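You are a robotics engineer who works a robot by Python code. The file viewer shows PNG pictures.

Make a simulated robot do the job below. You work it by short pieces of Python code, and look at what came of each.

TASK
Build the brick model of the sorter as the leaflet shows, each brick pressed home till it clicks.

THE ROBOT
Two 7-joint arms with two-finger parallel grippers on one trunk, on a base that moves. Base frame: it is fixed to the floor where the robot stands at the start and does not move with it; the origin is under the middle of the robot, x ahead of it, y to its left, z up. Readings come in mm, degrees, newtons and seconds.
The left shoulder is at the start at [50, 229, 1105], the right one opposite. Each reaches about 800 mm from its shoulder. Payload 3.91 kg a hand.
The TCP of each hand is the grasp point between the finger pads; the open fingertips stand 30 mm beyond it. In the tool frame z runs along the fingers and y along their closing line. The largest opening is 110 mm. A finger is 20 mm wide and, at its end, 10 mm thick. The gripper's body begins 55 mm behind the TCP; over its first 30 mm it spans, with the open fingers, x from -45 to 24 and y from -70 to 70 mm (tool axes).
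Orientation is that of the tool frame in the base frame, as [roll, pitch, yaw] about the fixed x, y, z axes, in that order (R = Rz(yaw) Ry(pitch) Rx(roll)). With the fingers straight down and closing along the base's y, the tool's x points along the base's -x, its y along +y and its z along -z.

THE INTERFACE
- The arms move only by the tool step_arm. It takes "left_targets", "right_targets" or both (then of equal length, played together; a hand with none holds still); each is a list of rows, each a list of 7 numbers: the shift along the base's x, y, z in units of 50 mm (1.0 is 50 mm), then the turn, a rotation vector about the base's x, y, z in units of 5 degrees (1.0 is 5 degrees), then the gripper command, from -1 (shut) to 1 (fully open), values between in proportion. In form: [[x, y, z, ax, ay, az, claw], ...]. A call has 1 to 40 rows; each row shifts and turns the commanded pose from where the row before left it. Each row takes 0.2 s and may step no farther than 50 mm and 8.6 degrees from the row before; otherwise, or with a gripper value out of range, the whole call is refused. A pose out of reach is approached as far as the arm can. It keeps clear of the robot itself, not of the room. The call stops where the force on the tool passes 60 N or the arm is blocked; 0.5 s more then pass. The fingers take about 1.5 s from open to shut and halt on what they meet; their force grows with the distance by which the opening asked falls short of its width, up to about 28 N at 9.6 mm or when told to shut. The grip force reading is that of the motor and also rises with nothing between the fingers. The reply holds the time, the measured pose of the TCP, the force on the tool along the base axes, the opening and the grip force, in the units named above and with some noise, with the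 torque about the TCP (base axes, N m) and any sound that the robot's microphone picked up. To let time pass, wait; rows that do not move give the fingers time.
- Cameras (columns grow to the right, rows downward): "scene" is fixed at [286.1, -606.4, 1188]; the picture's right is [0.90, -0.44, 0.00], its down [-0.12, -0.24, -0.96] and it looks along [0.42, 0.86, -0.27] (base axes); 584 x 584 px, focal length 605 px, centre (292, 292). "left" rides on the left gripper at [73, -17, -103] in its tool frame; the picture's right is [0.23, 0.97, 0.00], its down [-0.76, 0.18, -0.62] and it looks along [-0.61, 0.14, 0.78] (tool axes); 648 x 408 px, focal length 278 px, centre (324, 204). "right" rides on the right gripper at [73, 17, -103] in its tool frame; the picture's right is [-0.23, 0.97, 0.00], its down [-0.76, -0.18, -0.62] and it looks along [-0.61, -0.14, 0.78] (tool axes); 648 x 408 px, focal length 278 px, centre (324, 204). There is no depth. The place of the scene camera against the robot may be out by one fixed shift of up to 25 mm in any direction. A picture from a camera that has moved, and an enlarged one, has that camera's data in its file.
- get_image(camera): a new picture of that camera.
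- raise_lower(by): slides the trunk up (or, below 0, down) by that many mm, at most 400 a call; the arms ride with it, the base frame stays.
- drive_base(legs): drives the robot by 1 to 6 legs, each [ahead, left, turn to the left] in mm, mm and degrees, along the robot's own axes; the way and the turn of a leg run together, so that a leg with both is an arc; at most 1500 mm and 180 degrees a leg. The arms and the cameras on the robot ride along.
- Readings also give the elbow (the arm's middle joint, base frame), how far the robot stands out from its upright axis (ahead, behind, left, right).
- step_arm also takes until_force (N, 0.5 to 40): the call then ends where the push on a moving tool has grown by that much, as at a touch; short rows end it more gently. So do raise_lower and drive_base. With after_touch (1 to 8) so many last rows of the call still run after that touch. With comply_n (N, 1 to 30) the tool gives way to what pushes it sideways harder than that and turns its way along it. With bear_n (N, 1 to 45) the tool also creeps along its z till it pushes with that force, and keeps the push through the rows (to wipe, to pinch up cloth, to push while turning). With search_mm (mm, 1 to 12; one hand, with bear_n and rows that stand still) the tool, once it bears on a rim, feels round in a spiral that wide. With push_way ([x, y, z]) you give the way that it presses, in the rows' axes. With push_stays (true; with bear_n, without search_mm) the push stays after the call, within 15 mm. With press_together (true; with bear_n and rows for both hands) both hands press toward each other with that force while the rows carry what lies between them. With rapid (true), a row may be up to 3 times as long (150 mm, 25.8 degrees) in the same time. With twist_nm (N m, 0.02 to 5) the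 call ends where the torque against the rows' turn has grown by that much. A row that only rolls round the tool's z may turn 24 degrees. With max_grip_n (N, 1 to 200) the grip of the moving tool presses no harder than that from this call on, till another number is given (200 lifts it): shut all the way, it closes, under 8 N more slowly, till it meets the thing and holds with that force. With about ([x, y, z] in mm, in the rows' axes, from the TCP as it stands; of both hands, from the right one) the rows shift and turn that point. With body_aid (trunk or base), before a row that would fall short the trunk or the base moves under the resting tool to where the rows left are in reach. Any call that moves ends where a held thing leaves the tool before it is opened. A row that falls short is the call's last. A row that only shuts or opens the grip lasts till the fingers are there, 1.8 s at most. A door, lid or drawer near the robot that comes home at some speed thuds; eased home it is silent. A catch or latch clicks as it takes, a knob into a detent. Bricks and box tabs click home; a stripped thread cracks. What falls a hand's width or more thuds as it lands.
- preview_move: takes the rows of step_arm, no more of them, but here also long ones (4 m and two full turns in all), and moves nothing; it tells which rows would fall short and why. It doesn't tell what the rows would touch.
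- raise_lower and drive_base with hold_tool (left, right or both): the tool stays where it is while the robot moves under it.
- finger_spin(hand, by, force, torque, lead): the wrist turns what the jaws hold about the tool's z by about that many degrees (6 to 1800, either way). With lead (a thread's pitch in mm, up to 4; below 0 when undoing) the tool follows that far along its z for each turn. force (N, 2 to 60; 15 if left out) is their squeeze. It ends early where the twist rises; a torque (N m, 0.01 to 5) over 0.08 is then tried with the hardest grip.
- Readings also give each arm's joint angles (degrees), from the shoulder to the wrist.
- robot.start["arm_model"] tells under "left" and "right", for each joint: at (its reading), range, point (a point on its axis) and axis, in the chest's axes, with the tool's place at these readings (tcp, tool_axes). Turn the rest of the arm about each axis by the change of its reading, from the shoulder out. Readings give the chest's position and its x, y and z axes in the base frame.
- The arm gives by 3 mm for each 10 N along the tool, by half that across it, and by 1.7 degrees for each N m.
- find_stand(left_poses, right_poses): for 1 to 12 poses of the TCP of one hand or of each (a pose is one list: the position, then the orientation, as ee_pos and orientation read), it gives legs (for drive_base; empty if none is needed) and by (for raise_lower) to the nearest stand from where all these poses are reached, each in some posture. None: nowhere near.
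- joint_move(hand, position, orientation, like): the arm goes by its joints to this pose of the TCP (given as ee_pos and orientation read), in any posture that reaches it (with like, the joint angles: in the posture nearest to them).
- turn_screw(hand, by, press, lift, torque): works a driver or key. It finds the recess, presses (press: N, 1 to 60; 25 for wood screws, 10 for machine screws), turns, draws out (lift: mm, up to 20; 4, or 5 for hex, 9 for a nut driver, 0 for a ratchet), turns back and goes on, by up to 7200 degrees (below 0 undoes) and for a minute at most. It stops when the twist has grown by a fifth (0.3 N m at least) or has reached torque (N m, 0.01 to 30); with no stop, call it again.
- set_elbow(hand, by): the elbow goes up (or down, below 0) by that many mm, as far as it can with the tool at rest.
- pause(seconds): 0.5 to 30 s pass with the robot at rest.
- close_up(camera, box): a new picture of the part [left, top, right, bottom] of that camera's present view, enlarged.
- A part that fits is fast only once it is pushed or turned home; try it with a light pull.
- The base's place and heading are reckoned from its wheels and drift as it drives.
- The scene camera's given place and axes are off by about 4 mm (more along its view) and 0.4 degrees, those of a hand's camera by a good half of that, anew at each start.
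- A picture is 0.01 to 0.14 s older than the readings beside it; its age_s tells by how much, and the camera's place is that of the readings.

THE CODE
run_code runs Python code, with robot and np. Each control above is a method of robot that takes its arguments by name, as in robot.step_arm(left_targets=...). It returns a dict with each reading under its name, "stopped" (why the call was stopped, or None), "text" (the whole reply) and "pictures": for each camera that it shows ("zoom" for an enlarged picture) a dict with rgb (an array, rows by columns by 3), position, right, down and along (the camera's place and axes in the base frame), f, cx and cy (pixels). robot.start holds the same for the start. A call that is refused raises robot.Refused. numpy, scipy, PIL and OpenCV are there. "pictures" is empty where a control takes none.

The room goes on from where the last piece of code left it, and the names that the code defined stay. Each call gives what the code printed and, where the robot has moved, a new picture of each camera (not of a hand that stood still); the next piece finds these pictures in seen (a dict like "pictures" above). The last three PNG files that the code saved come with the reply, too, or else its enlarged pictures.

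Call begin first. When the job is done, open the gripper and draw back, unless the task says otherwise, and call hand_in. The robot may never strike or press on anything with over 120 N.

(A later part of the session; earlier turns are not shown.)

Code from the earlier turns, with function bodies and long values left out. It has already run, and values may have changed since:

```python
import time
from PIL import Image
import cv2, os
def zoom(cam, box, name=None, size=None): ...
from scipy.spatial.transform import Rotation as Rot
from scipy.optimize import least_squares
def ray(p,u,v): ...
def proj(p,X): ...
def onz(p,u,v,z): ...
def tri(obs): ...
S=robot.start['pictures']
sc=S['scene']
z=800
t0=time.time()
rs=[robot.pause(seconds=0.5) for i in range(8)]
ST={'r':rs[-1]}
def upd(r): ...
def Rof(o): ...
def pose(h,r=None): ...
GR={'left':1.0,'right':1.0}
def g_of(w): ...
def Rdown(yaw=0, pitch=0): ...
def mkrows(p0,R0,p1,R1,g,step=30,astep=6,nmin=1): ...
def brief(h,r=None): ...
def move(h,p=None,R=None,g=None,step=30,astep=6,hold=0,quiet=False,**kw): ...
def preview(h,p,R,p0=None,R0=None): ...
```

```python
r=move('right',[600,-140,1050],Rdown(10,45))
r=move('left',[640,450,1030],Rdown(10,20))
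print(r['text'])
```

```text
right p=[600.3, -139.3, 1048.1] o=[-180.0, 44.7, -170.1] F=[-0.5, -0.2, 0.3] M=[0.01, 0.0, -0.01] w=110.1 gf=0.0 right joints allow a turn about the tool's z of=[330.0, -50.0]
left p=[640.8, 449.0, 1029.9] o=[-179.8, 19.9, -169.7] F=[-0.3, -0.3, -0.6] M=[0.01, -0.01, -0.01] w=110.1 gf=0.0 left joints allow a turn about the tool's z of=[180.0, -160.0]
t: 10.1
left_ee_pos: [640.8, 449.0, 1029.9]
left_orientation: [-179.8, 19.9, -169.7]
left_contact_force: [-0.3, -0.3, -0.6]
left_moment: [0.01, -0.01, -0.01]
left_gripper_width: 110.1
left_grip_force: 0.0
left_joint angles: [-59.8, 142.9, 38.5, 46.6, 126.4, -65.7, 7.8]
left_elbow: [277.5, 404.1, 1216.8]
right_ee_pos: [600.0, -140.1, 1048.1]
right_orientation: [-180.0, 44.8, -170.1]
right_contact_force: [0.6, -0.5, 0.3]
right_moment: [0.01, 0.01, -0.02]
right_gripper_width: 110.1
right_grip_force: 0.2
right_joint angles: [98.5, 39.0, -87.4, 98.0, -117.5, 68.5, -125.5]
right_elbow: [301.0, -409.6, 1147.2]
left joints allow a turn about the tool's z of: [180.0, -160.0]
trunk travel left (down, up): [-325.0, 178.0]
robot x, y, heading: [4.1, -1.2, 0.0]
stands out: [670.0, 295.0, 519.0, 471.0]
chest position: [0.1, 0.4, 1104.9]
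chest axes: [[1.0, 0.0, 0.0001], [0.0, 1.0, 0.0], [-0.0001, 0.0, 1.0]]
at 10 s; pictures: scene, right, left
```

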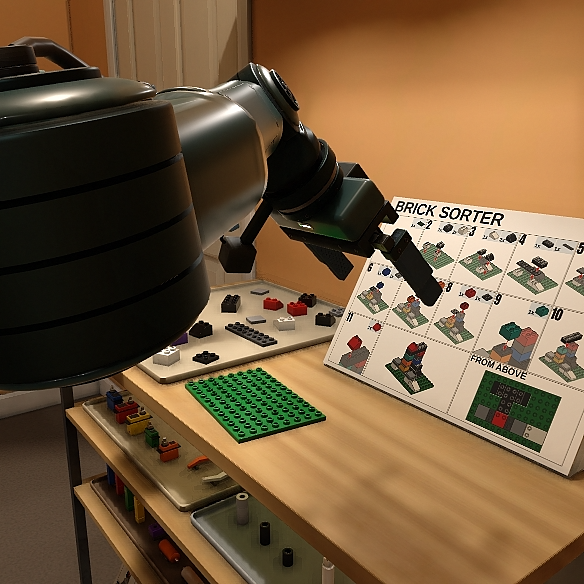

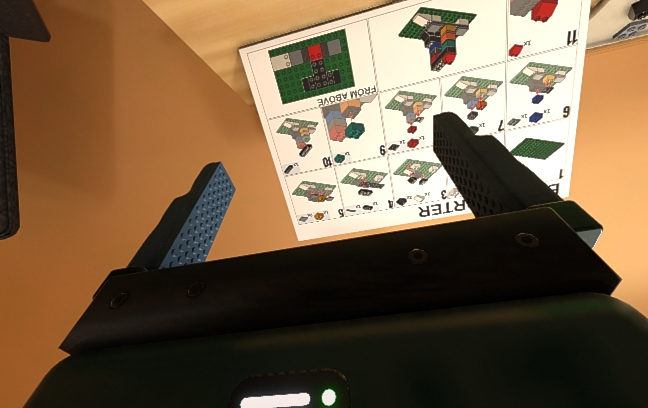

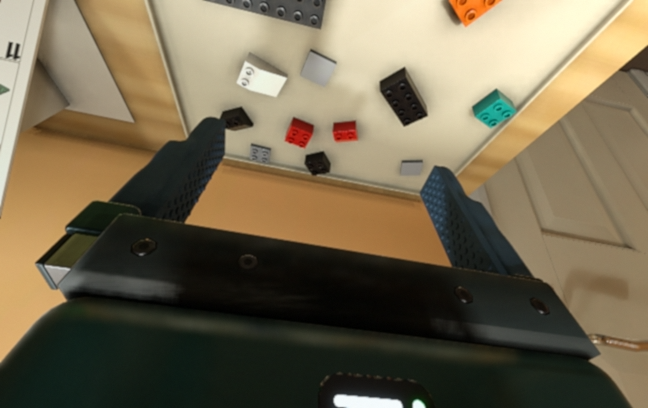

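```python
def zr(cam,box,name,size=1200,rot=180):
    p=zoom(cam,box)
    im=Image.fromarray(p['rgb']); im=im.resize((size,int(size*im.size[1]/im.size[0])),Image.LANCZOS).rotate(rot); im.save(name); return p
p=zr('right',[280,160,388,228],'a.png')
p=zr('right',[255,110,363,178],'b.png')
p=zr('right',[385,4,493,72],'c.png')
print(p['rgb'].shape)
```

```text
(408, 648, 3)
at 10 s; pictures: a.png, b.png, c.png
```

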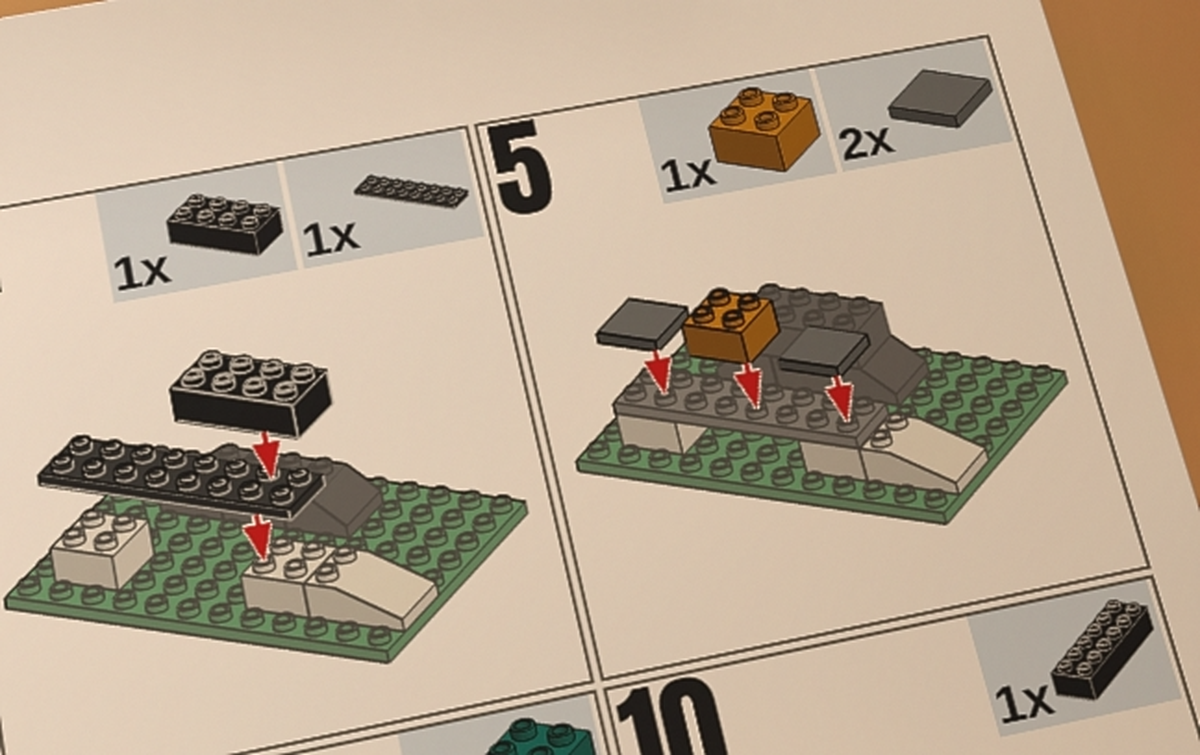

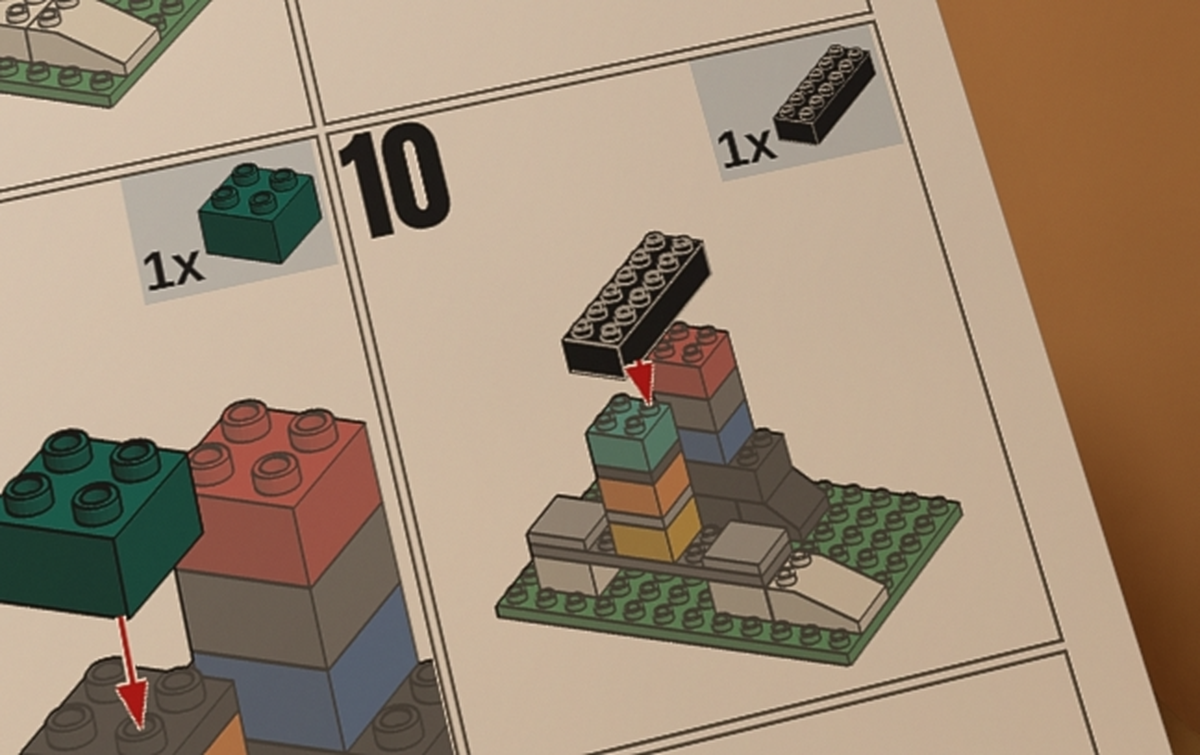

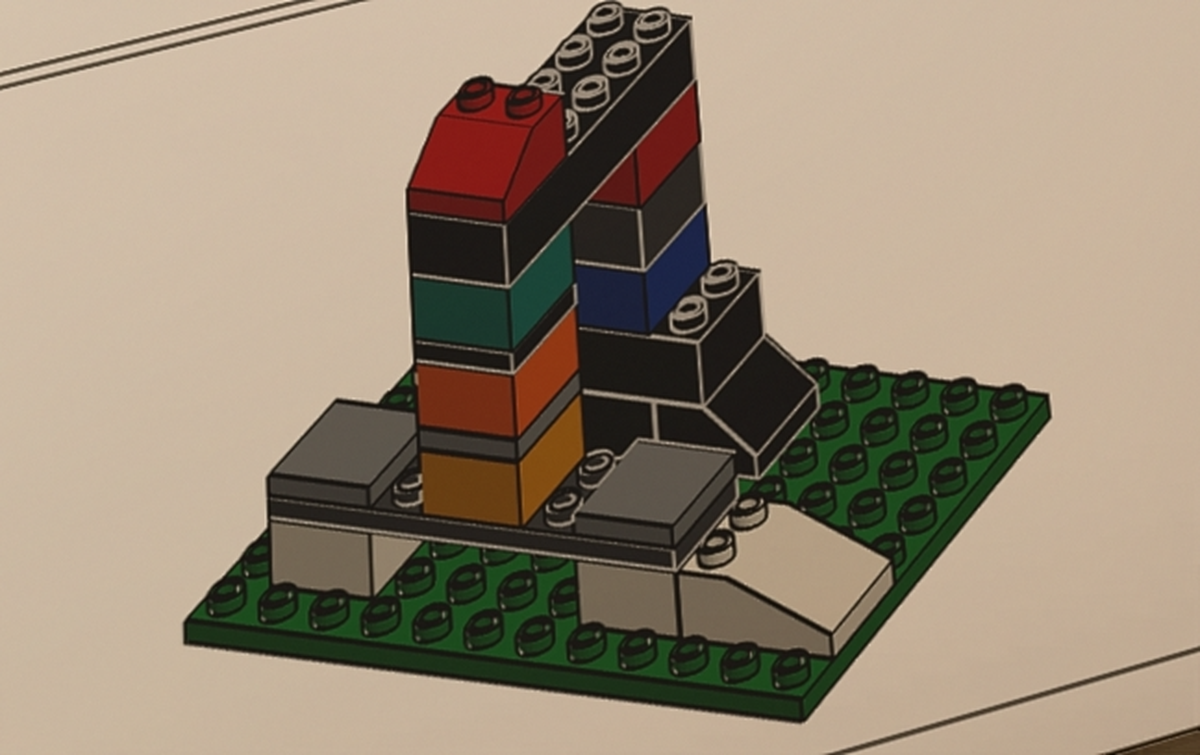

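```python
L1=seen['left']; R1=seen['right']
print(preview('right',[400,-150,1050],Rdown(10,-35)))
print(preview('left',[560,450,1050],Rdown(10,-10)))
r=move('right',[400,-150,1050],Rdown(10,-35))
r=move('left',[560,450,1050],Rdown(10,-10))
```

```text
every row is in reach
every row is in reach
right p=[400.3, -149.2, 1050.6] o=[180.0, -34.6, -170.0] F=[0.1, 0.5, -0.3] M=[0.02, 0.0, -0.01] w=110.1 gf=0.1 right joints allow a turn about the tool's z of=[330.0, -40.0]
left p=[558.7, 451.5, 1050.2] o=[-179.9, -10.0, -170.2] F=[-0.1, -0.7, 0.3] M=[0.03, 0.01, -0.01] w=110.1 gf=0.1 left joints allow a turn about the tool's z of=[0.0, 0.0]
at 15 s; pictures: scene, right, left
```

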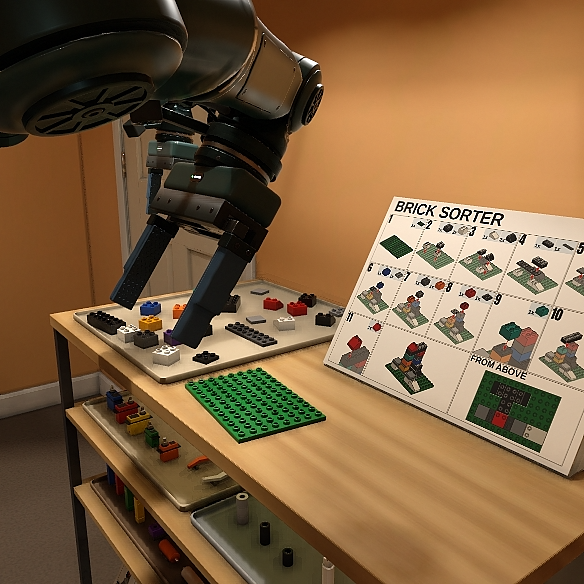

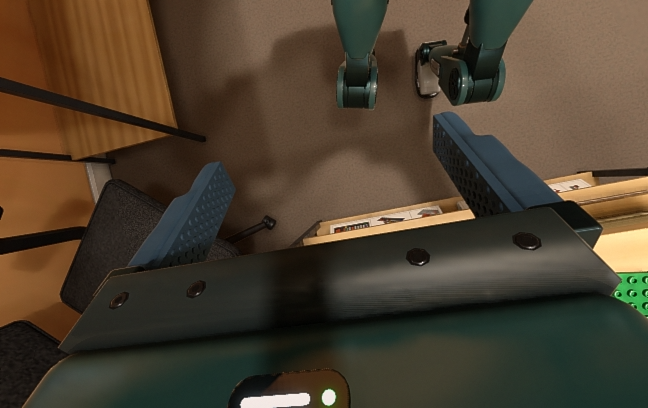

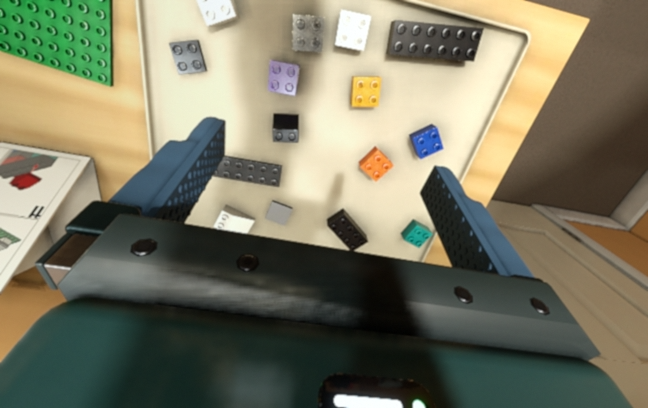

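```python
L2=seen['left']; R2=seen['right']; L0=S['left']
print('teal',tri([(L1,494,108),(L2,417,234)]))
print('tile',tri([(L1,319,68),(L2,279,212)]))
print('tablecorner',tri([(L0,548,174),(L2,589,18)]))
print('plate corner',tri([(L2,112,84),(S['scene'],260,368)]))
for n,(u,v) in dict(tableFL=(548,174),tF1=(240,158),tF2=(20,148)).items(): print(n,onz(L0,u,v,800))
for n,(u,v) in dict(wall1=(35,127),wall2=(180,150),wall3=(300,178),wall4=(410,198),trayb1=(240,160),trayb2=(400,190),gp=(260,153),blk=(317,163),t2=(411,167),bs2=(237,118),red=(299,132),rs=(345,131),ws=(262,76),t1=(319,68),b24=(403,97),teal=(494,108),leafL=(45,0)).items():
    p=onz(L1,u,v,808 if n[:4] not in('wall','leaf') else 800); print(n,p, 'n=%.0f u=%.0f'%(0.986*p[0]+0.165*p[1],-0.165*p[0]+0.986*p[1]))
for z in (400,500,600): print('knee',onz(R2,357,105,z),onz(R2,472,102,z))
print('foot',onz(R2,428,98,0),onz(R2,428,42,0))
print('chair',onz(R2,160,205,450),onz(R2,110,180,450),onz(R2,272,222,0))
```

```text
teal (array([679.42, 668.97, 809.36]), [np.float64(0.9868852614555929), np.float64(0.986885261455709)])
tile (array([706.44, 453.09, 834.58]), [np.float64(0.14937641392624085), np.float64(0.1493764139262999)])
tablecorner (array([358.4 , 699.2 , 800.67]), [np.float64(0.1695477461722767), np.float64(0.16954774617214746)])
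plate corner (array([632.97, 222.86, 809.16]), [np.float64(3.815479748349163), np.float64(3.8154797483494587)])
tableFL [358.66 700.15 800.  ]
tF1 [436.39 249.29 800.  ]
tF2 [490.71 -52.31 800.  ]
wall1 [1017.86   81.07  800.  ] n=1017 u=-88
wall2 [963.35 300.46 800.  ] n=999 u=137
wall3 [939.09 504.72 800.  ] n=1009 u=343
wall4 [896.8  712.15 800.  ] n=1002 u=554
trayb1 [930.16 397.41 808.  ] n=983 u=238
trayb2 [875.11 673.53 808.  ] n=974 u=520
gp [896.97 424.44 808.  ] n=954 u=271
blk [876.63 514.39 808.  ] n=949 u=363
t2 [814.86 651.37 808.  ] n=911 u=508
bs2 [840.28 380.78 808.  ] n=891 u=237
red [825.58 466.74 808.  ] n=891 u=324
rs [794.16 524.51 808.  ] n=870 u=386
ws [761.27 399.64 808.  ] n=817 u=268
t1 [723.01 456.96 808.  ] n=788 u=331
b24 [713.7  562.88 808.  ] n=797 u=437
teal [678.97 669.66 808.  ] n=780 u=548
leafL [780.28 177.19 800.  ] n=799 u=46
knee [ 186.89 -139.72  400.  ] [193.43 153.92 400.  ]
knee [ 213.77 -138.85  500.  ] [219.46 116.94 500.  ]
knee [ 240.64 -137.98  600.  ] [245.5   79.95 600.  ]
foot [ 65.68 136.57   0.  ] [-147.86  133.48    0.  ]
chair [ 452.43 -699.26  450.  ] [ 379.03 -853.23  450.  ] [ 564.55 -517.03    0.  ]
at 15 s; pictures: none, as the robot has not moved
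```

```python
AM=robot.start['arm_model']
def fk(h,q,full=False):
    m=AM[h]; R=np.eye(3); t=np.zeros(3); pts=[]
    for i in range(7):
        a=np.array(m['axis'][i]);a/=np.linalg.norm(a); p=np.array(m['point'][i])
        pts.append(R@p+t)
        Ri=Rot.from_rotvec(a*np.radians(q[i]-m['at'][i])).as_matrix()
        t=t+R@(p-Ri@p); R=R@Ri
    P=R@np.array(m['tcp'])+t; RR=R@np.array(m['tool_axes']).T
    return (P,RR,pts) if full else (P,RR)
r=ST['r']
for h in ('left','right'):
    P,RR=fk(h,r[h+'_joint angles']); print(h,r[h+'_joint angles'],P+np.array(r['chest position']),r[h+'_ee_pos'],Rot.from_matrix(RR).as_euler('xyz',degrees=True))
def ik(h,P,R,q0,w=0.02):
    rng=np.array(AM[h]['range']); mid=rng.mean(1); half=(rng[:,1]-rng[:,0])/2
    Rm=R.as_matrix()
    def f(q):
        p,RR=fk(h,q)
        return np.r_[p-P, 200*Rot.from_matrix(RR@Rm.T).as_rotvec(), w*20*((q-mid)/half)**3*np.array([1,1,1,.3,1,1,1])]
    s=least_squares(f,np.clip(q0,rng[:,0]+1,rng[:,1]-1),bounds=(rng[:,0],rng[:,1]),max_nfev=80)
    return s.x,np.linalg.norm(s.fun[:6])
TA=np.radians(10); NH=np.array([np.cos(TA),np.sin(TA)]); UH=np.array([-np.sin(TA),np.cos(TA)])
def tochest(P,R,bx,by,hd,cz):
    Rz=Rot.from_euler('z',-hd,degrees=True)
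    return Rz.apply(np.array(P,float)-[bx,by,cz]), Rz*R
tg=dict(gp=([897,424,835],Rdown(10,18)),blk=([877,514,840],Rdown(10,18)),t2=([815,651,835],Rdown(20,15)),red=([826,467,840],Rdown(10,0)),teal=([679,670,840],Rdown(30,0)),b26=([450,560,840],Rdown(-80,0)),w2=([510,335,840],Rdown(10,0)),w2h=([510,335,960],Rdown(10,0)),pl=([570,120,840],Rdown(3,0)),pl90=([570,120,840],Rdown(-87,0)),plh=([570,120,1000],Rdown(3,0)))
for rel,us in ((-45,340),(-60,340)):
    hd=10+rel; c=np.radians(rel)
    sh=np.array([50*np.cos(c)-229*np.sin(c),50*np.sin(c)+229*np.cos(c)])
    b=154*NH+(us-sh[1])*UH; print('rel',rel,'base',b)
    for k,(P,R) in tg.items():
        Pc,Rc=tochest(P,R,b[0],b[1],hd,1105)
        best=min((ik('left',Pc,Rc,q0) for q0 in ([80,50,-80,90,-90,80,0],[40,80,-30,90,110,-80,0])),key=lambda s:round(s[1]))
        print(k,best[0].round(0),round(best[1],1),fk('left',best[0],True)[2][3].round(0))
```

```text
left [-66.5, 147.1, 49.0, 27.9, 123.0, -105.0, -0.8] [ 560.28  452.01 1049.31] [558.7, 451.5, 1050.2] [-179.97   -9.79 -170.16]
right [115.5, 27.7, -109.2, 84.7, -42.6, 111.1, -134.1] [ 400.49 -147.28 1049.47] [398.8, -147.9, 1049.9] [ 179.74  -34.78 -169.73]
rel -45 base [114.6  236.93]
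gp [  78.   63.  -89.   55. -101.   65. -140.] 0.0 [204. 497. -33.]
blk [  74.   75.  -85.   59.  -98.   63. -148.] 0.0 [146. 523. -26.]
t2 [  19.   90.  -38.   62.  -88.   60. -152.] 0.0 [ 68. 539.  -4.]
red [  76.   71.  -85.   60.  -90.   81. -147.] 0.0 [165. 516. -27.]
teal [  47.  109.  -80.   83.  -71.   62. -145.] 0.0 [ -9. 528.  59.]
b26 [ 30. 138. -91. 141. -96.  29. 141.] 0.0 [-57. 452. 188.]
w2 [  46.   87.  -64.  141. -106.   80.  -80.] 0.0 [ 82. 537. -19.]
w2h [ 79.  88. -67. 142. -81.  98. -80.] 0.0 [ 80. 538.   2.]
pl [  87.   42. -100.  105.  -95.   79.  -78.] 0.0 [293. 421. -17.]
pl90 [ 83.  42. -95. 105.  83. -82.  12.] 0.0 [291. 423. -31.]
plh [ 112.   41. -103.  105.  -73.   88.  -81.] 0.0 [279. 419.  90.]
rel -60 base [104.98 291.46]
gp [  60.   82.  -72.   66. -102.   65. -133.] 0.0 [105. 534. -25.]
blk [  40.   95.  -63.   70.  -90.   56. -141.] 0.0 [ 51. 539.  13.]
t2 [  52.  109.  -90.   71.  -73.   48. -149.] 0.0 [-14. 529.  50.]
red [  19.   91.  -35.   70.  -83.   75. -142.] 0.0 [ 67. 539.   1.]
teal [  58.  126.  -99.   90.  -68.   57. -144.] 0.0 [-92. 493.  83.]
b26 [   9.  141. -102.  144. -164.    4. -146.] 2.3 [ 10. 439. 225.]
w2 [  25.  102.  -52.  144. -104.   66.  -71.] 4.3 [ 40. 535.  50.]
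w2h [ 63. 103. -53. 144. -76.  92. -77.] 10.3 [  5. 534.  36.]
pl [ 84.  56. -96. 109. -97.  80. -73.] 0.0 [240. 473. -23.]
pl90 [  86.   55.  -99.  109.  -96.   79. -163.] 0.0 [242. 473. -15.]
plh [ 112.   55. -102.  108.  -76.   92.  -75.] 0.0 [231. 471.  70.]
at 15 s; pictures: none, as the robot has not moved
```

```python
r=move('right',[280,-200,1100],Rdown(0,0))
r=move('left',[380,380,1100],Rdown(0,0))
print(r['left_joint angles'],r['right_joint angles'])
q,e=ik('left',np.array([380,380,-5.]),Rdown(0,0),[80,50,-80,90,-90,80,-80]); print(q,e,fk('left',q,True)[2][3])
try:
    r=upd(robot.joint_move(hand='left',position=[380,380,1100],orientation=[180,0,180],like=[float(x) for x in q]))
    print(r['text'])
except robot.Refused as e: print('refused',e)
```

```text
right p=[281.0, -201.6, 1099.7] o=[-179.9, 0.1, 180.0] F=[0.3, 0.0, 0.8] M=[-0.01, -0.07, -0.02] w=110.1 gf=0.0 right joints allow a turn about the tool's z of=[290.0, -70.0]
left p=[380.0, 379.2, 1101.6] o=[180.0, 0.4, -180.0] F=[0.2, 0.6, 0.6] M=[0.01, 0.01, 0.01] w=110.1 gf=0.1 left joints allow a turn about the tool's z of=[200.0, -160.0]
[-27.3, 111.7, 48.8, 104.0, 113.9, -103.0, 30.5] [139.8, 57.0, -102.6, 129.4, -50.8, 96.4, -108.4]
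[ 127.36   72.43  -99.68  103.98  -72.18  112.3  -145.87] 0.0010341705335386675 [141.42 518.56  65.38]
t: 25.6
left_ee_pos: [379.7, 379.8, 1100.1]
left_orientation: [-179.7, 0.0, -179.9]
left_contact_force: [0.5, 0.3, 0.7]
left_moment: [0.01, 0.0, 0.0]
left_gripper_width: 110.1
left_grip_force: 0.0
left_joint angles: [126.5, 72.6, -98.7, 104.0, -72.2, 112.4, -145.8]
left_elbow: [140.1, 519.3, 1169.3]
right_ee_pos: [280.9, -201.7, 1099.6]
right_orientation: [-179.9, 0.0, 180.0]
right_contact_force: [-0.6, -0.5, -0.1]
right_moment: [0.03, -0.01, -0.01]
right_gripper_width: 110.1
right_grip_force: 0.2
right_joint angles: [141.0, 56.9, -104.0, 129.5, -50.6, 95.8, -108.8]
right_elbow: [169.7, -478.1, 1244.1]
trunk travel left (down, up): [-325.0, 178.0]
robot x, y, heading: [4.1, -1.2, 0.0]
stands out: [427.0, 295.0, 581.0, 541.0]
chest position: [-0.5, -0.4, 1106.3]
chest axes: [[1.0, 0.0, -0.0001], [0.0, 1.0, 0.0], [0.0001, 0.0, 1.0]]
at 26 s; pictures: scene, right, left
```

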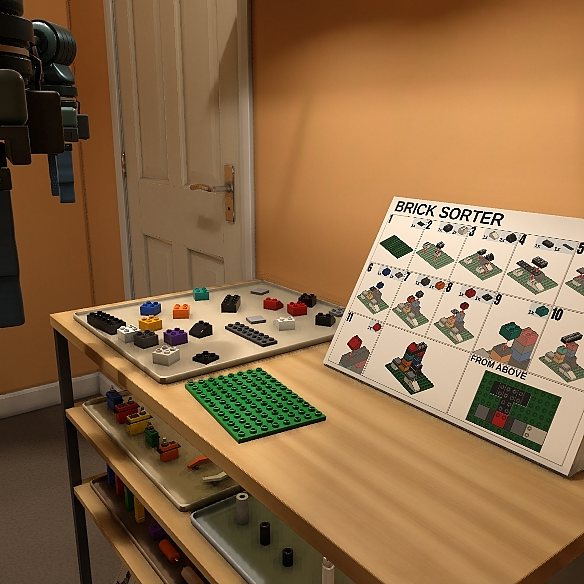

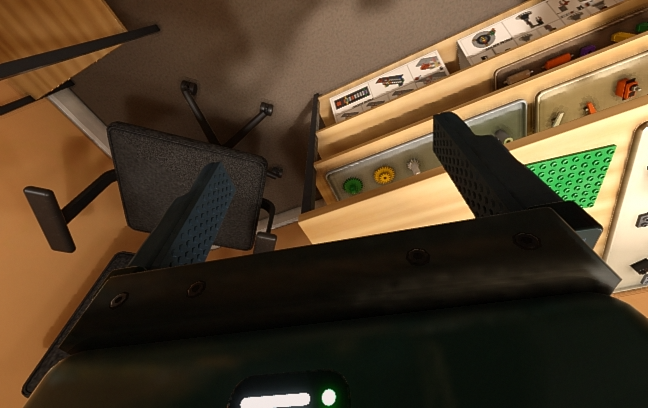

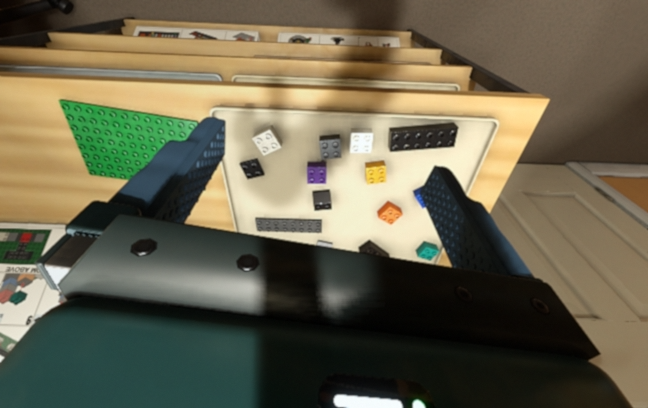

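```python
L3=seen['left']
for a,b in [((471,122),(471,67)),((444,93),(438,50)),((412,64),(410,32)),((548,174),(549,98))]:
    X,e=tri([(L0,*a),(L3,*b)]); print(X,np.round(e,1),'n=',X[:2]@NH)
t0=ST['r']['t']
r=upd(robot.drive_base(legs=[[-35,200,0],[0,0,-35]]))
print(r['t']-t0); print(r['text'])
```

```text
[370.48 683.04 581.38] [2.9 2.9] n= 483.4571976444124
[369.62 682.4  390.6 ] [3.4 3.4] n= 482.4977903294878
[371.43 693.68  26.18] [1.2 1.2] n= 486.2477344620345
[358.81 702.49 798.82] [0.9 0.9] n= 475.34087651635963
4.099999999999998
t: 29.7
left_ee_pos: [495.1, 284.1, 1100.5]
left_orientation: [179.9, 0.0, 144.3]
left_contact_force: [-0.3, 0.7, 0.2]
left_moment: [-0.02, -0.02, -0.02]
left_gripper_width: 110.1
left_grip_force: 0.0
left_joint angles: [126.4, 72.6, -98.7, 104.2, -72.6, 112.4, -145.7]
left_elbow: [384.2, 536.5, 1168.4]
right_ee_pos: [74.8, -131.0, 1099.4]
right_orientation: [-179.9, 0.0, 144.2]
right_contact_force: [-0.2, 0.6, 0.3]
right_moment: [0.0, 0.0, -0.02]
right_gripper_width: 110.1
right_grip_force: 0.0
right_joint angles: [141.1, 56.9, -104.0, 129.5, -50.5, 95.8, -108.8]
right_elbow: [-178.1, -287.1, 1247.5]
trunk travel left (down, up): [-326.0, 177.0]
robot x, y, heading: [-36.7, 197.8, -35.8]
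stands out: [427.0, 295.0, 582.0, 541.0]
chest position: [-34.5, 199.3, 1105.1]
chest axes: [[0.8114, -0.5845, 0.0], [0.5845, 0.8114, -0.0002], [0.0001, 0.0001, 1.0]]
at 30 s; pictures: scene, right, left
```

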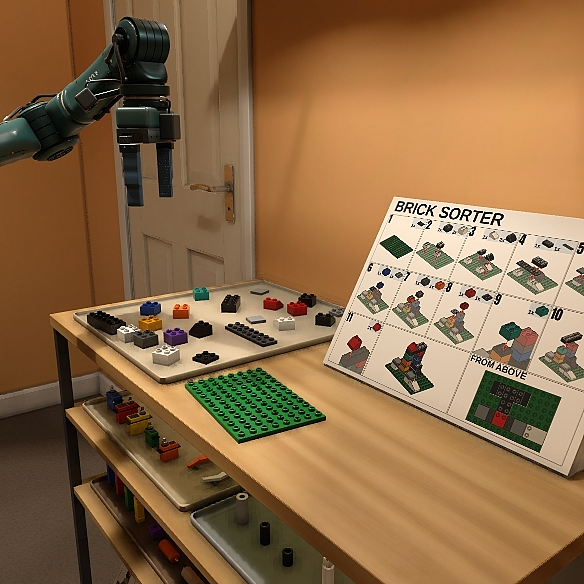

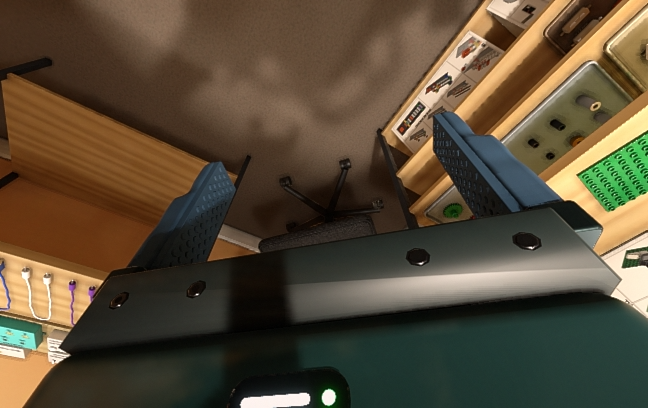

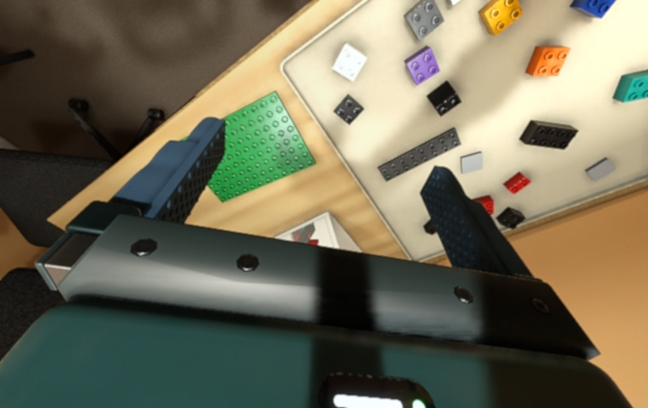

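```python
def toward(d):
    hd=ST['r']['robot x, y, heading'][2]; a=np.radians(10-hd)
    t0=ST['r']['t']
    r=upd(robot.drive_base(legs=[[d*np.cos(a),d*np.sin(a),0]]))
    c=np.array(r['chest position'])[:2]
    print(d,'dt',round(r['t']-t0,2),r['robot x, y, heading'],'n,u',c@NH,c@UH,r['stopped'])
    return r
toward(-40); toward(40); r=toward(40)
```

```text
-40 dt 1.4 [-73.2, 191.6, -35.6] n,u -38.637339946674025 201.26700167152376 None
40 dt 1.2 [-36.0, 196.7, -35.7] n,u 0.15741569522850526 200.722084535556 None
40 dt 1.2 [2.5, 206.6, -35.6] n,u 40.10491913651125 200.38007750535954 None
at 33 s; pictures: scene, right, left
```

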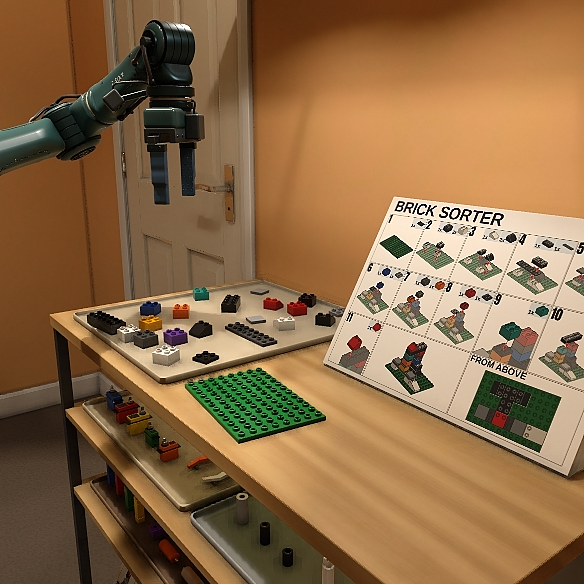

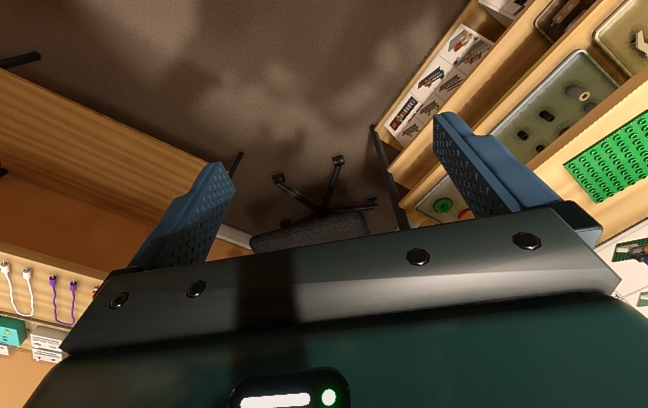

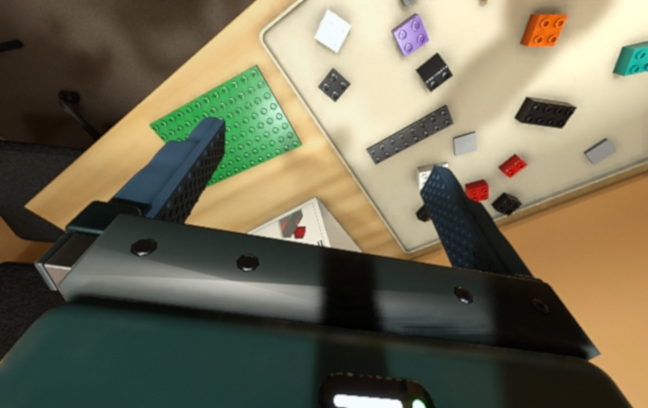

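```python
p=seen['left']
print('edge n',[onz(p,u,v,800)[:2]@NH for u,v in [(25,205),(275,0)]], onz(p,302,145,806))
toward(30); r=toward(30)
```

```text
edge n [np.float64(490.32484543835125), np.float64(498.4906784749091)] [638.02 211.55 806.  ]
30 dt 1.1 [36.8, 212.9, -36.0] n,u 69.72930598893248 201.95985711596703 None
30 dt 1.2 [64.8, 216.3, -35.8] n,u 100.95293904297866 200.51599462034102 None
at 36 s; pictures: scene, right, left
```

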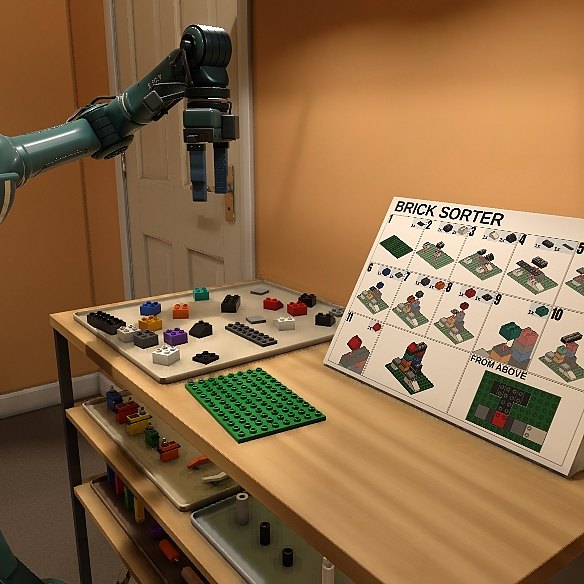

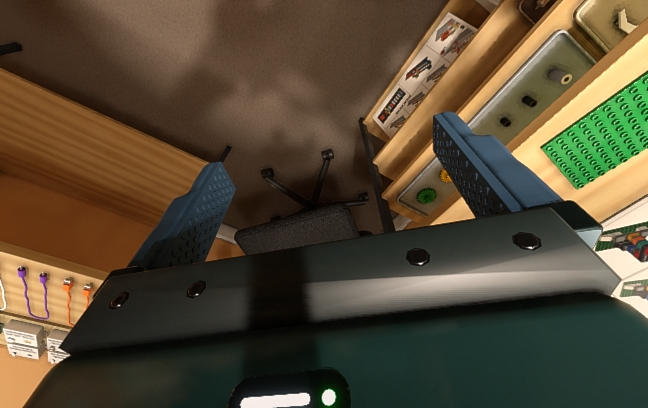

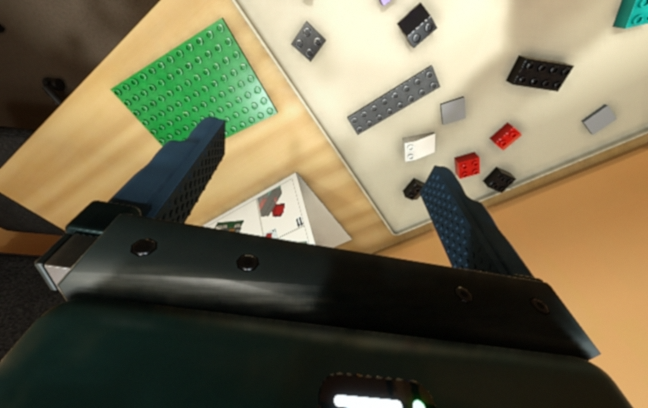

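```python
p=seen['left']
print('edge n',[onz(p,u,v,800)[:2]@NH for u,v in [(2,190),(160,0)]], onz(p,276,112,806))
toward(25); r=toward(25)
```

```text
edge n [np.float64(512.0036452235051), np.float64(487.06308580287265)] [635.34 210.07 806.  ]
25 dt 1.1 [90.1, 223.1, -36.0] n,u 126.00677246471143 202.08934482803997 None
25 dt 1.2 [116.2, 225.5, -35.7] n,u 152.71765467266815 201.54274472498304 None
at 38 s; pictures: scene, right, left
```

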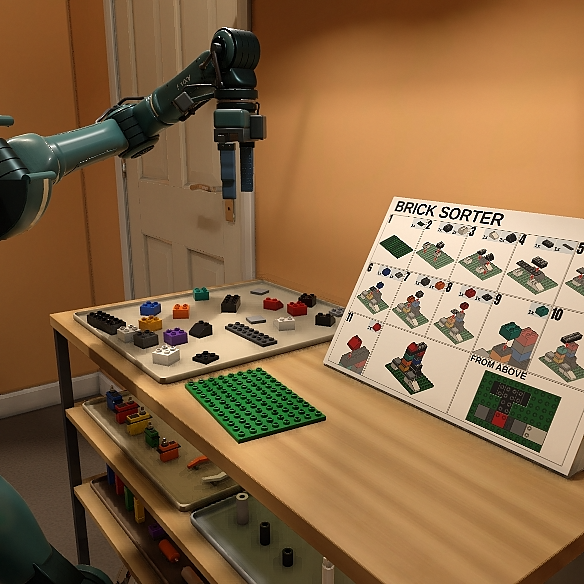

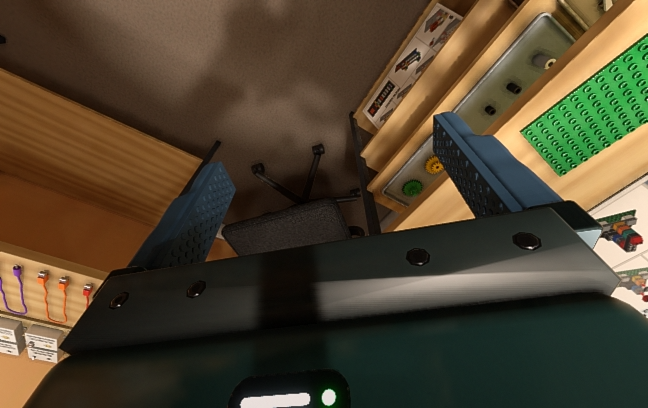

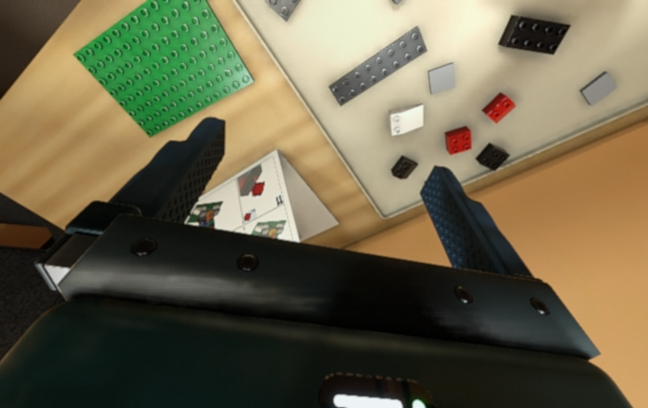

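```python
print(preview('left',[560,115,940],Rdown(3,0)))
r=move('left',[560,115,1060],Rdown(3,0))
r=move('left',[560,115,940],Rdown(3,0),hold=3)
print(r['left_joint angles'],r['left_elbow'])
p=zoom('left',[200,20,460,184],'a.png',1296)
print({a:b for a,b in p.items() if a!='rgb'})
```

```text
every row is in reach
left p=[561.7, 114.1, 1058.2] o=[179.7, 0.0, -177.1] F=[0.1, 0.6, 0.0] M=[-0.04, 0.0, -0.02] w=110.1 gf=0.1 left joints allow a turn about the tool's z of=[90.0, -270.0]
left p=[559.7, 116.1, 939.6] o=[-179.6, 0.0, -176.8] F=[0.43, 0.03, -0.42] M=[0.01, -0.01, -0.01] w=110.1 gf=0.1 left joints allow a turn about the tool's z of=[90.0, -260.0]
[109.0, 44.1, -108.5, 110.9, -79.2, 80.3, -77.3] [589.3, 414.6, 1175.6]
{'position': array([ 488.4,   94.9, 1043. ]), 'right': array([-0.28,  0.96, -0.01]), 'down': array([0.75, 0.22, 0.62]), 'along': array([ 0.6 ,  0.17, -0.78]), 'f': 691.9, 'cx': 309.1, 'cy': 457.8, 'age_s': 0.039}
at 42 s; pictures: scene, left, a.png
```

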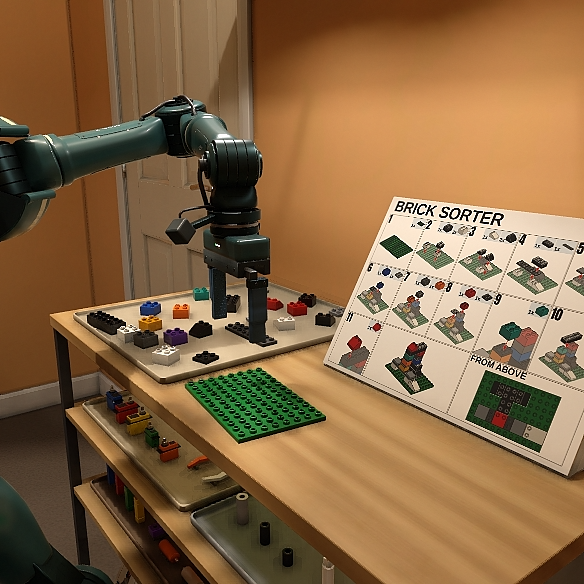

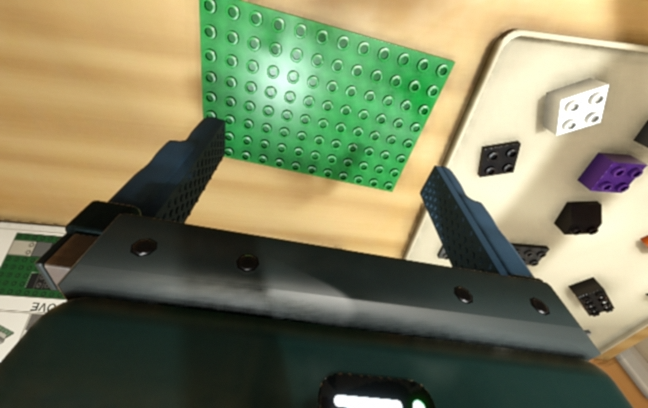

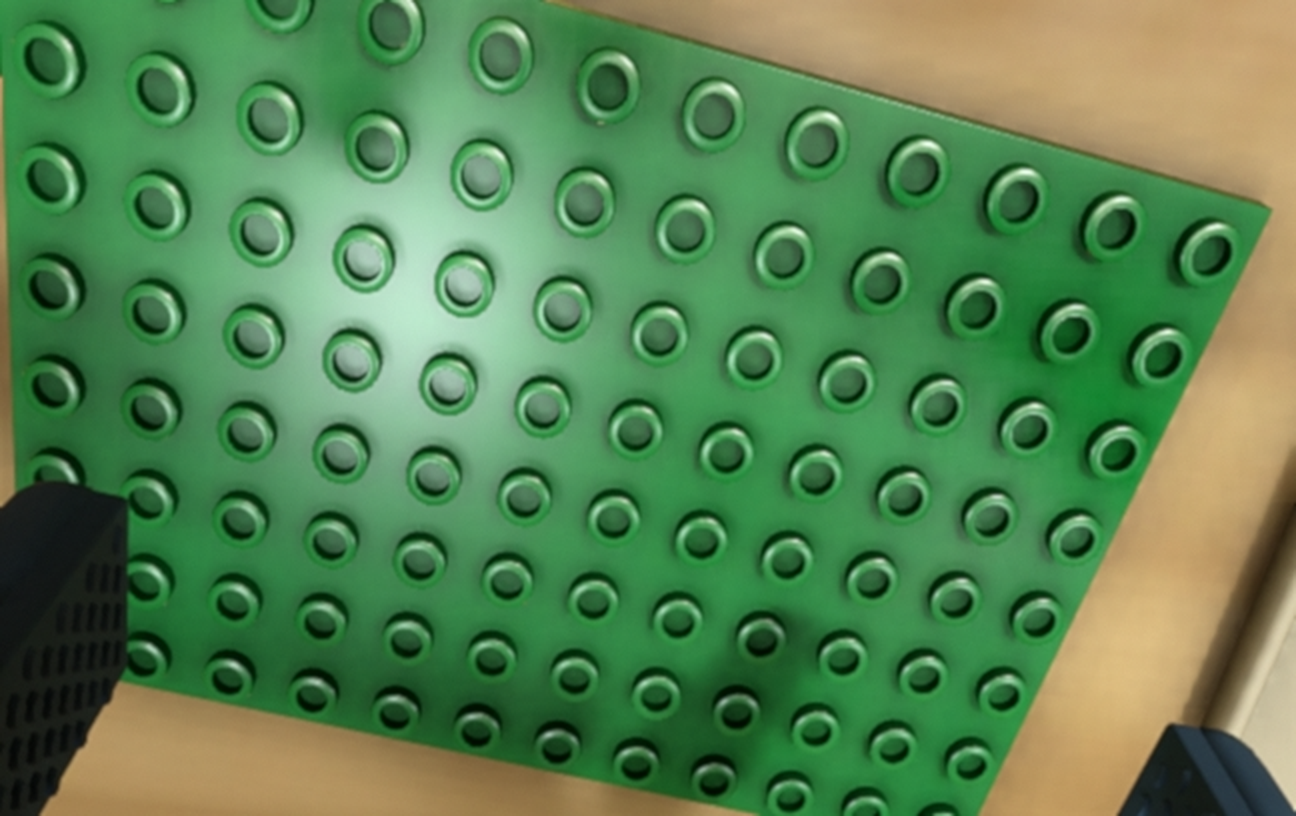

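```python
np.set_printoptions(precision=3, suppress=True, linewidth=170)
import pickle
def boxof(cam_p,pts,margin=6,minw=108):
    uv=proj(cam_p,pts); lo=uv.min(0)-margin; hi=uv.max(0)+margin
    H,W=cam_p['rgb'].shape[:2]
    lo=np.maximum(lo,0); hi=np.minimum(hi,[W,H])
    c=(lo+hi)/2; w=max(hi[0]-lo[0],(hi[1]-lo[1])*W/H,minw); w=min(w,W); h=w*H/W
    l=np.clip(c[0]-w/2,0,W-w); t=np.clip(c[1]-h/2,0,H-h)
    return [int(round(l)),int(round(t)),int(round(l+w)),int(round(t+h))]
def look(h,pts,margin=6):
    r=robot.get_image(camera=h); full=r['pictures'][h]
    z=zoom(h,boxof(full,pts,margin)); z['full']=full; z['hand']=h; z['read']={k:v for k,v in ST['r'].items() if k.startswith(h)}
    return z
PLc=np.array([572,112,806.]); 
platepts=np.array([PLc+[a*68,b*102,0] for a in(-1,1) for b in(-1,1)])
r=robot.get_image(camera='left'); print(r.keys())
CAL=[]
for yaw,pitch,z,off in [(3,0,940,25),(3,0,900,10),(-40,0,930,25),(-80,0,940,25),(3,-15,930,0),(3,15,930,55),(48,0,930,25),(93,0,940,25),(93,0,900,10),(93,-15,930,0),(138,0,930,25),(183,0,940,25),(183,0,900,10)]:
    R=Rdown(yaw,pitch); d=np.array([np.cos(np.radians(yaw)),np.sin(np.radians(yaw)),0])
    P=np.array([PLc[0],PLc[1],z])-d*off
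    t=preview('left',P,R)
    if 'every row' not in t: print(yaw,pitch,t); continue
    r=move('left',P,R,hold=4,quiet=True)
    CAL.append(look('left',platepts)); print(yaw,pitch,r['left_ee_pos'],r['left_orientation'],r['left_joint angles'])
def sheet(ims,cols,name,scale=1):
    H,W=ims[0].shape[:2]; rows=(len(ims)+cols-1)//cols
    out=np.zeros((rows*H,cols*W,3),np.uint8)
    for i,im in enumerate(ims): out[i//cols*H:(i//cols+1)*H,i%cols*W:(i%cols+1)*W]=im
    if scale!=1: out=cv2.resize(out,None,fx=scale,fy=scale,interpolation=cv2.INTER_AREA if scale<1 else cv2.INTER_CUBIC)
    Image.fromarray(out).save(name)
sheet([c['rgb'] for c in CAL],4,'a.png',0.6)
```

```text
dict_keys(['stopped', 'text', 'taken', 'pictures'])
3 0 [546.6, 110.1, 941.2] [-180.0, -0.1, -177.1] [109.6, 42.3, -109.0, 111.9, -78.4, 79.6, -75.1]
3 0 [561.6, 110.7, 900.3] [179.9, -0.1, -177.1] [104.8, 42.4, -111.2, 109.6, -83.2, 76.0, -77.0]
-40 0 [553.2, 129.3, 931.0] [-179.7, 0.1, 139.9] [106.8, 46.6, -107.7, 114.1, -81.6, 80.2, -119.2]
-80 0 [567.8, 136.7, 938.9] [-180.0, -0.1, 100.3] [106.7, 48.5, -105.9, 112.7, -81.1, 82.8, -161.8]
3 -15 [572.4, 110.8, 931.0] [179.8, -14.9, -177.2] [105.6, 43.7, -109.3, 99.1, -65.0, 80.2, -91.3]
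3 15 [516.9, 108.9, 930.9] [-179.7, 15.0, -177.0] [115.1, 34.6, -116.0, 123.1, -91.5, 77.9, -55.8]
48 0 [553.4, 94.1, 929.8] [179.5, 0.2, -131.8] [111.1, 38.3, -113.7, 107.7, -76.9, 75.9, -31.7]
93 0 [573.9, 86.5, 940.5] [-180.0, 0.1, -87.0] [114.6, 36.4, -117.4, 103.1, -73.1, 74.4, 8.4]
93 0 [571.7, 103.8, 898.8] [-180.0, 0.1, -87.1] [111.1, 38.6, -120.0, 106.5, -78.3, 70.2, 10.3]
93 -15 [572.7, 113.0, 929.9] [-179.8, -15.5, -87.1] [113.9, 51.4, -117.2, 116.3, -83.2, 61.2, 10.0]
138 0 [591.4, 93.8, 930.1] [-179.9, 0.1, -41.9] [114.3, 37.2, -119.7, 101.2, -73.2, 73.0, 50.4]
183 0 [597.5, 112.1, 940.5] [179.9, 0.1, 2.9] [120.3, 39.0, -125.5, 103.6, -69.9, 70.7, 92.5]
183 0 [581.8, 113.7, 899.9] [179.9, 0.1, 2.8] [114.7, 39.2, -124.9, 106.7, -76.0, 67.3, 97.5]
at 68 s; pictures: scene, left, a.png
```

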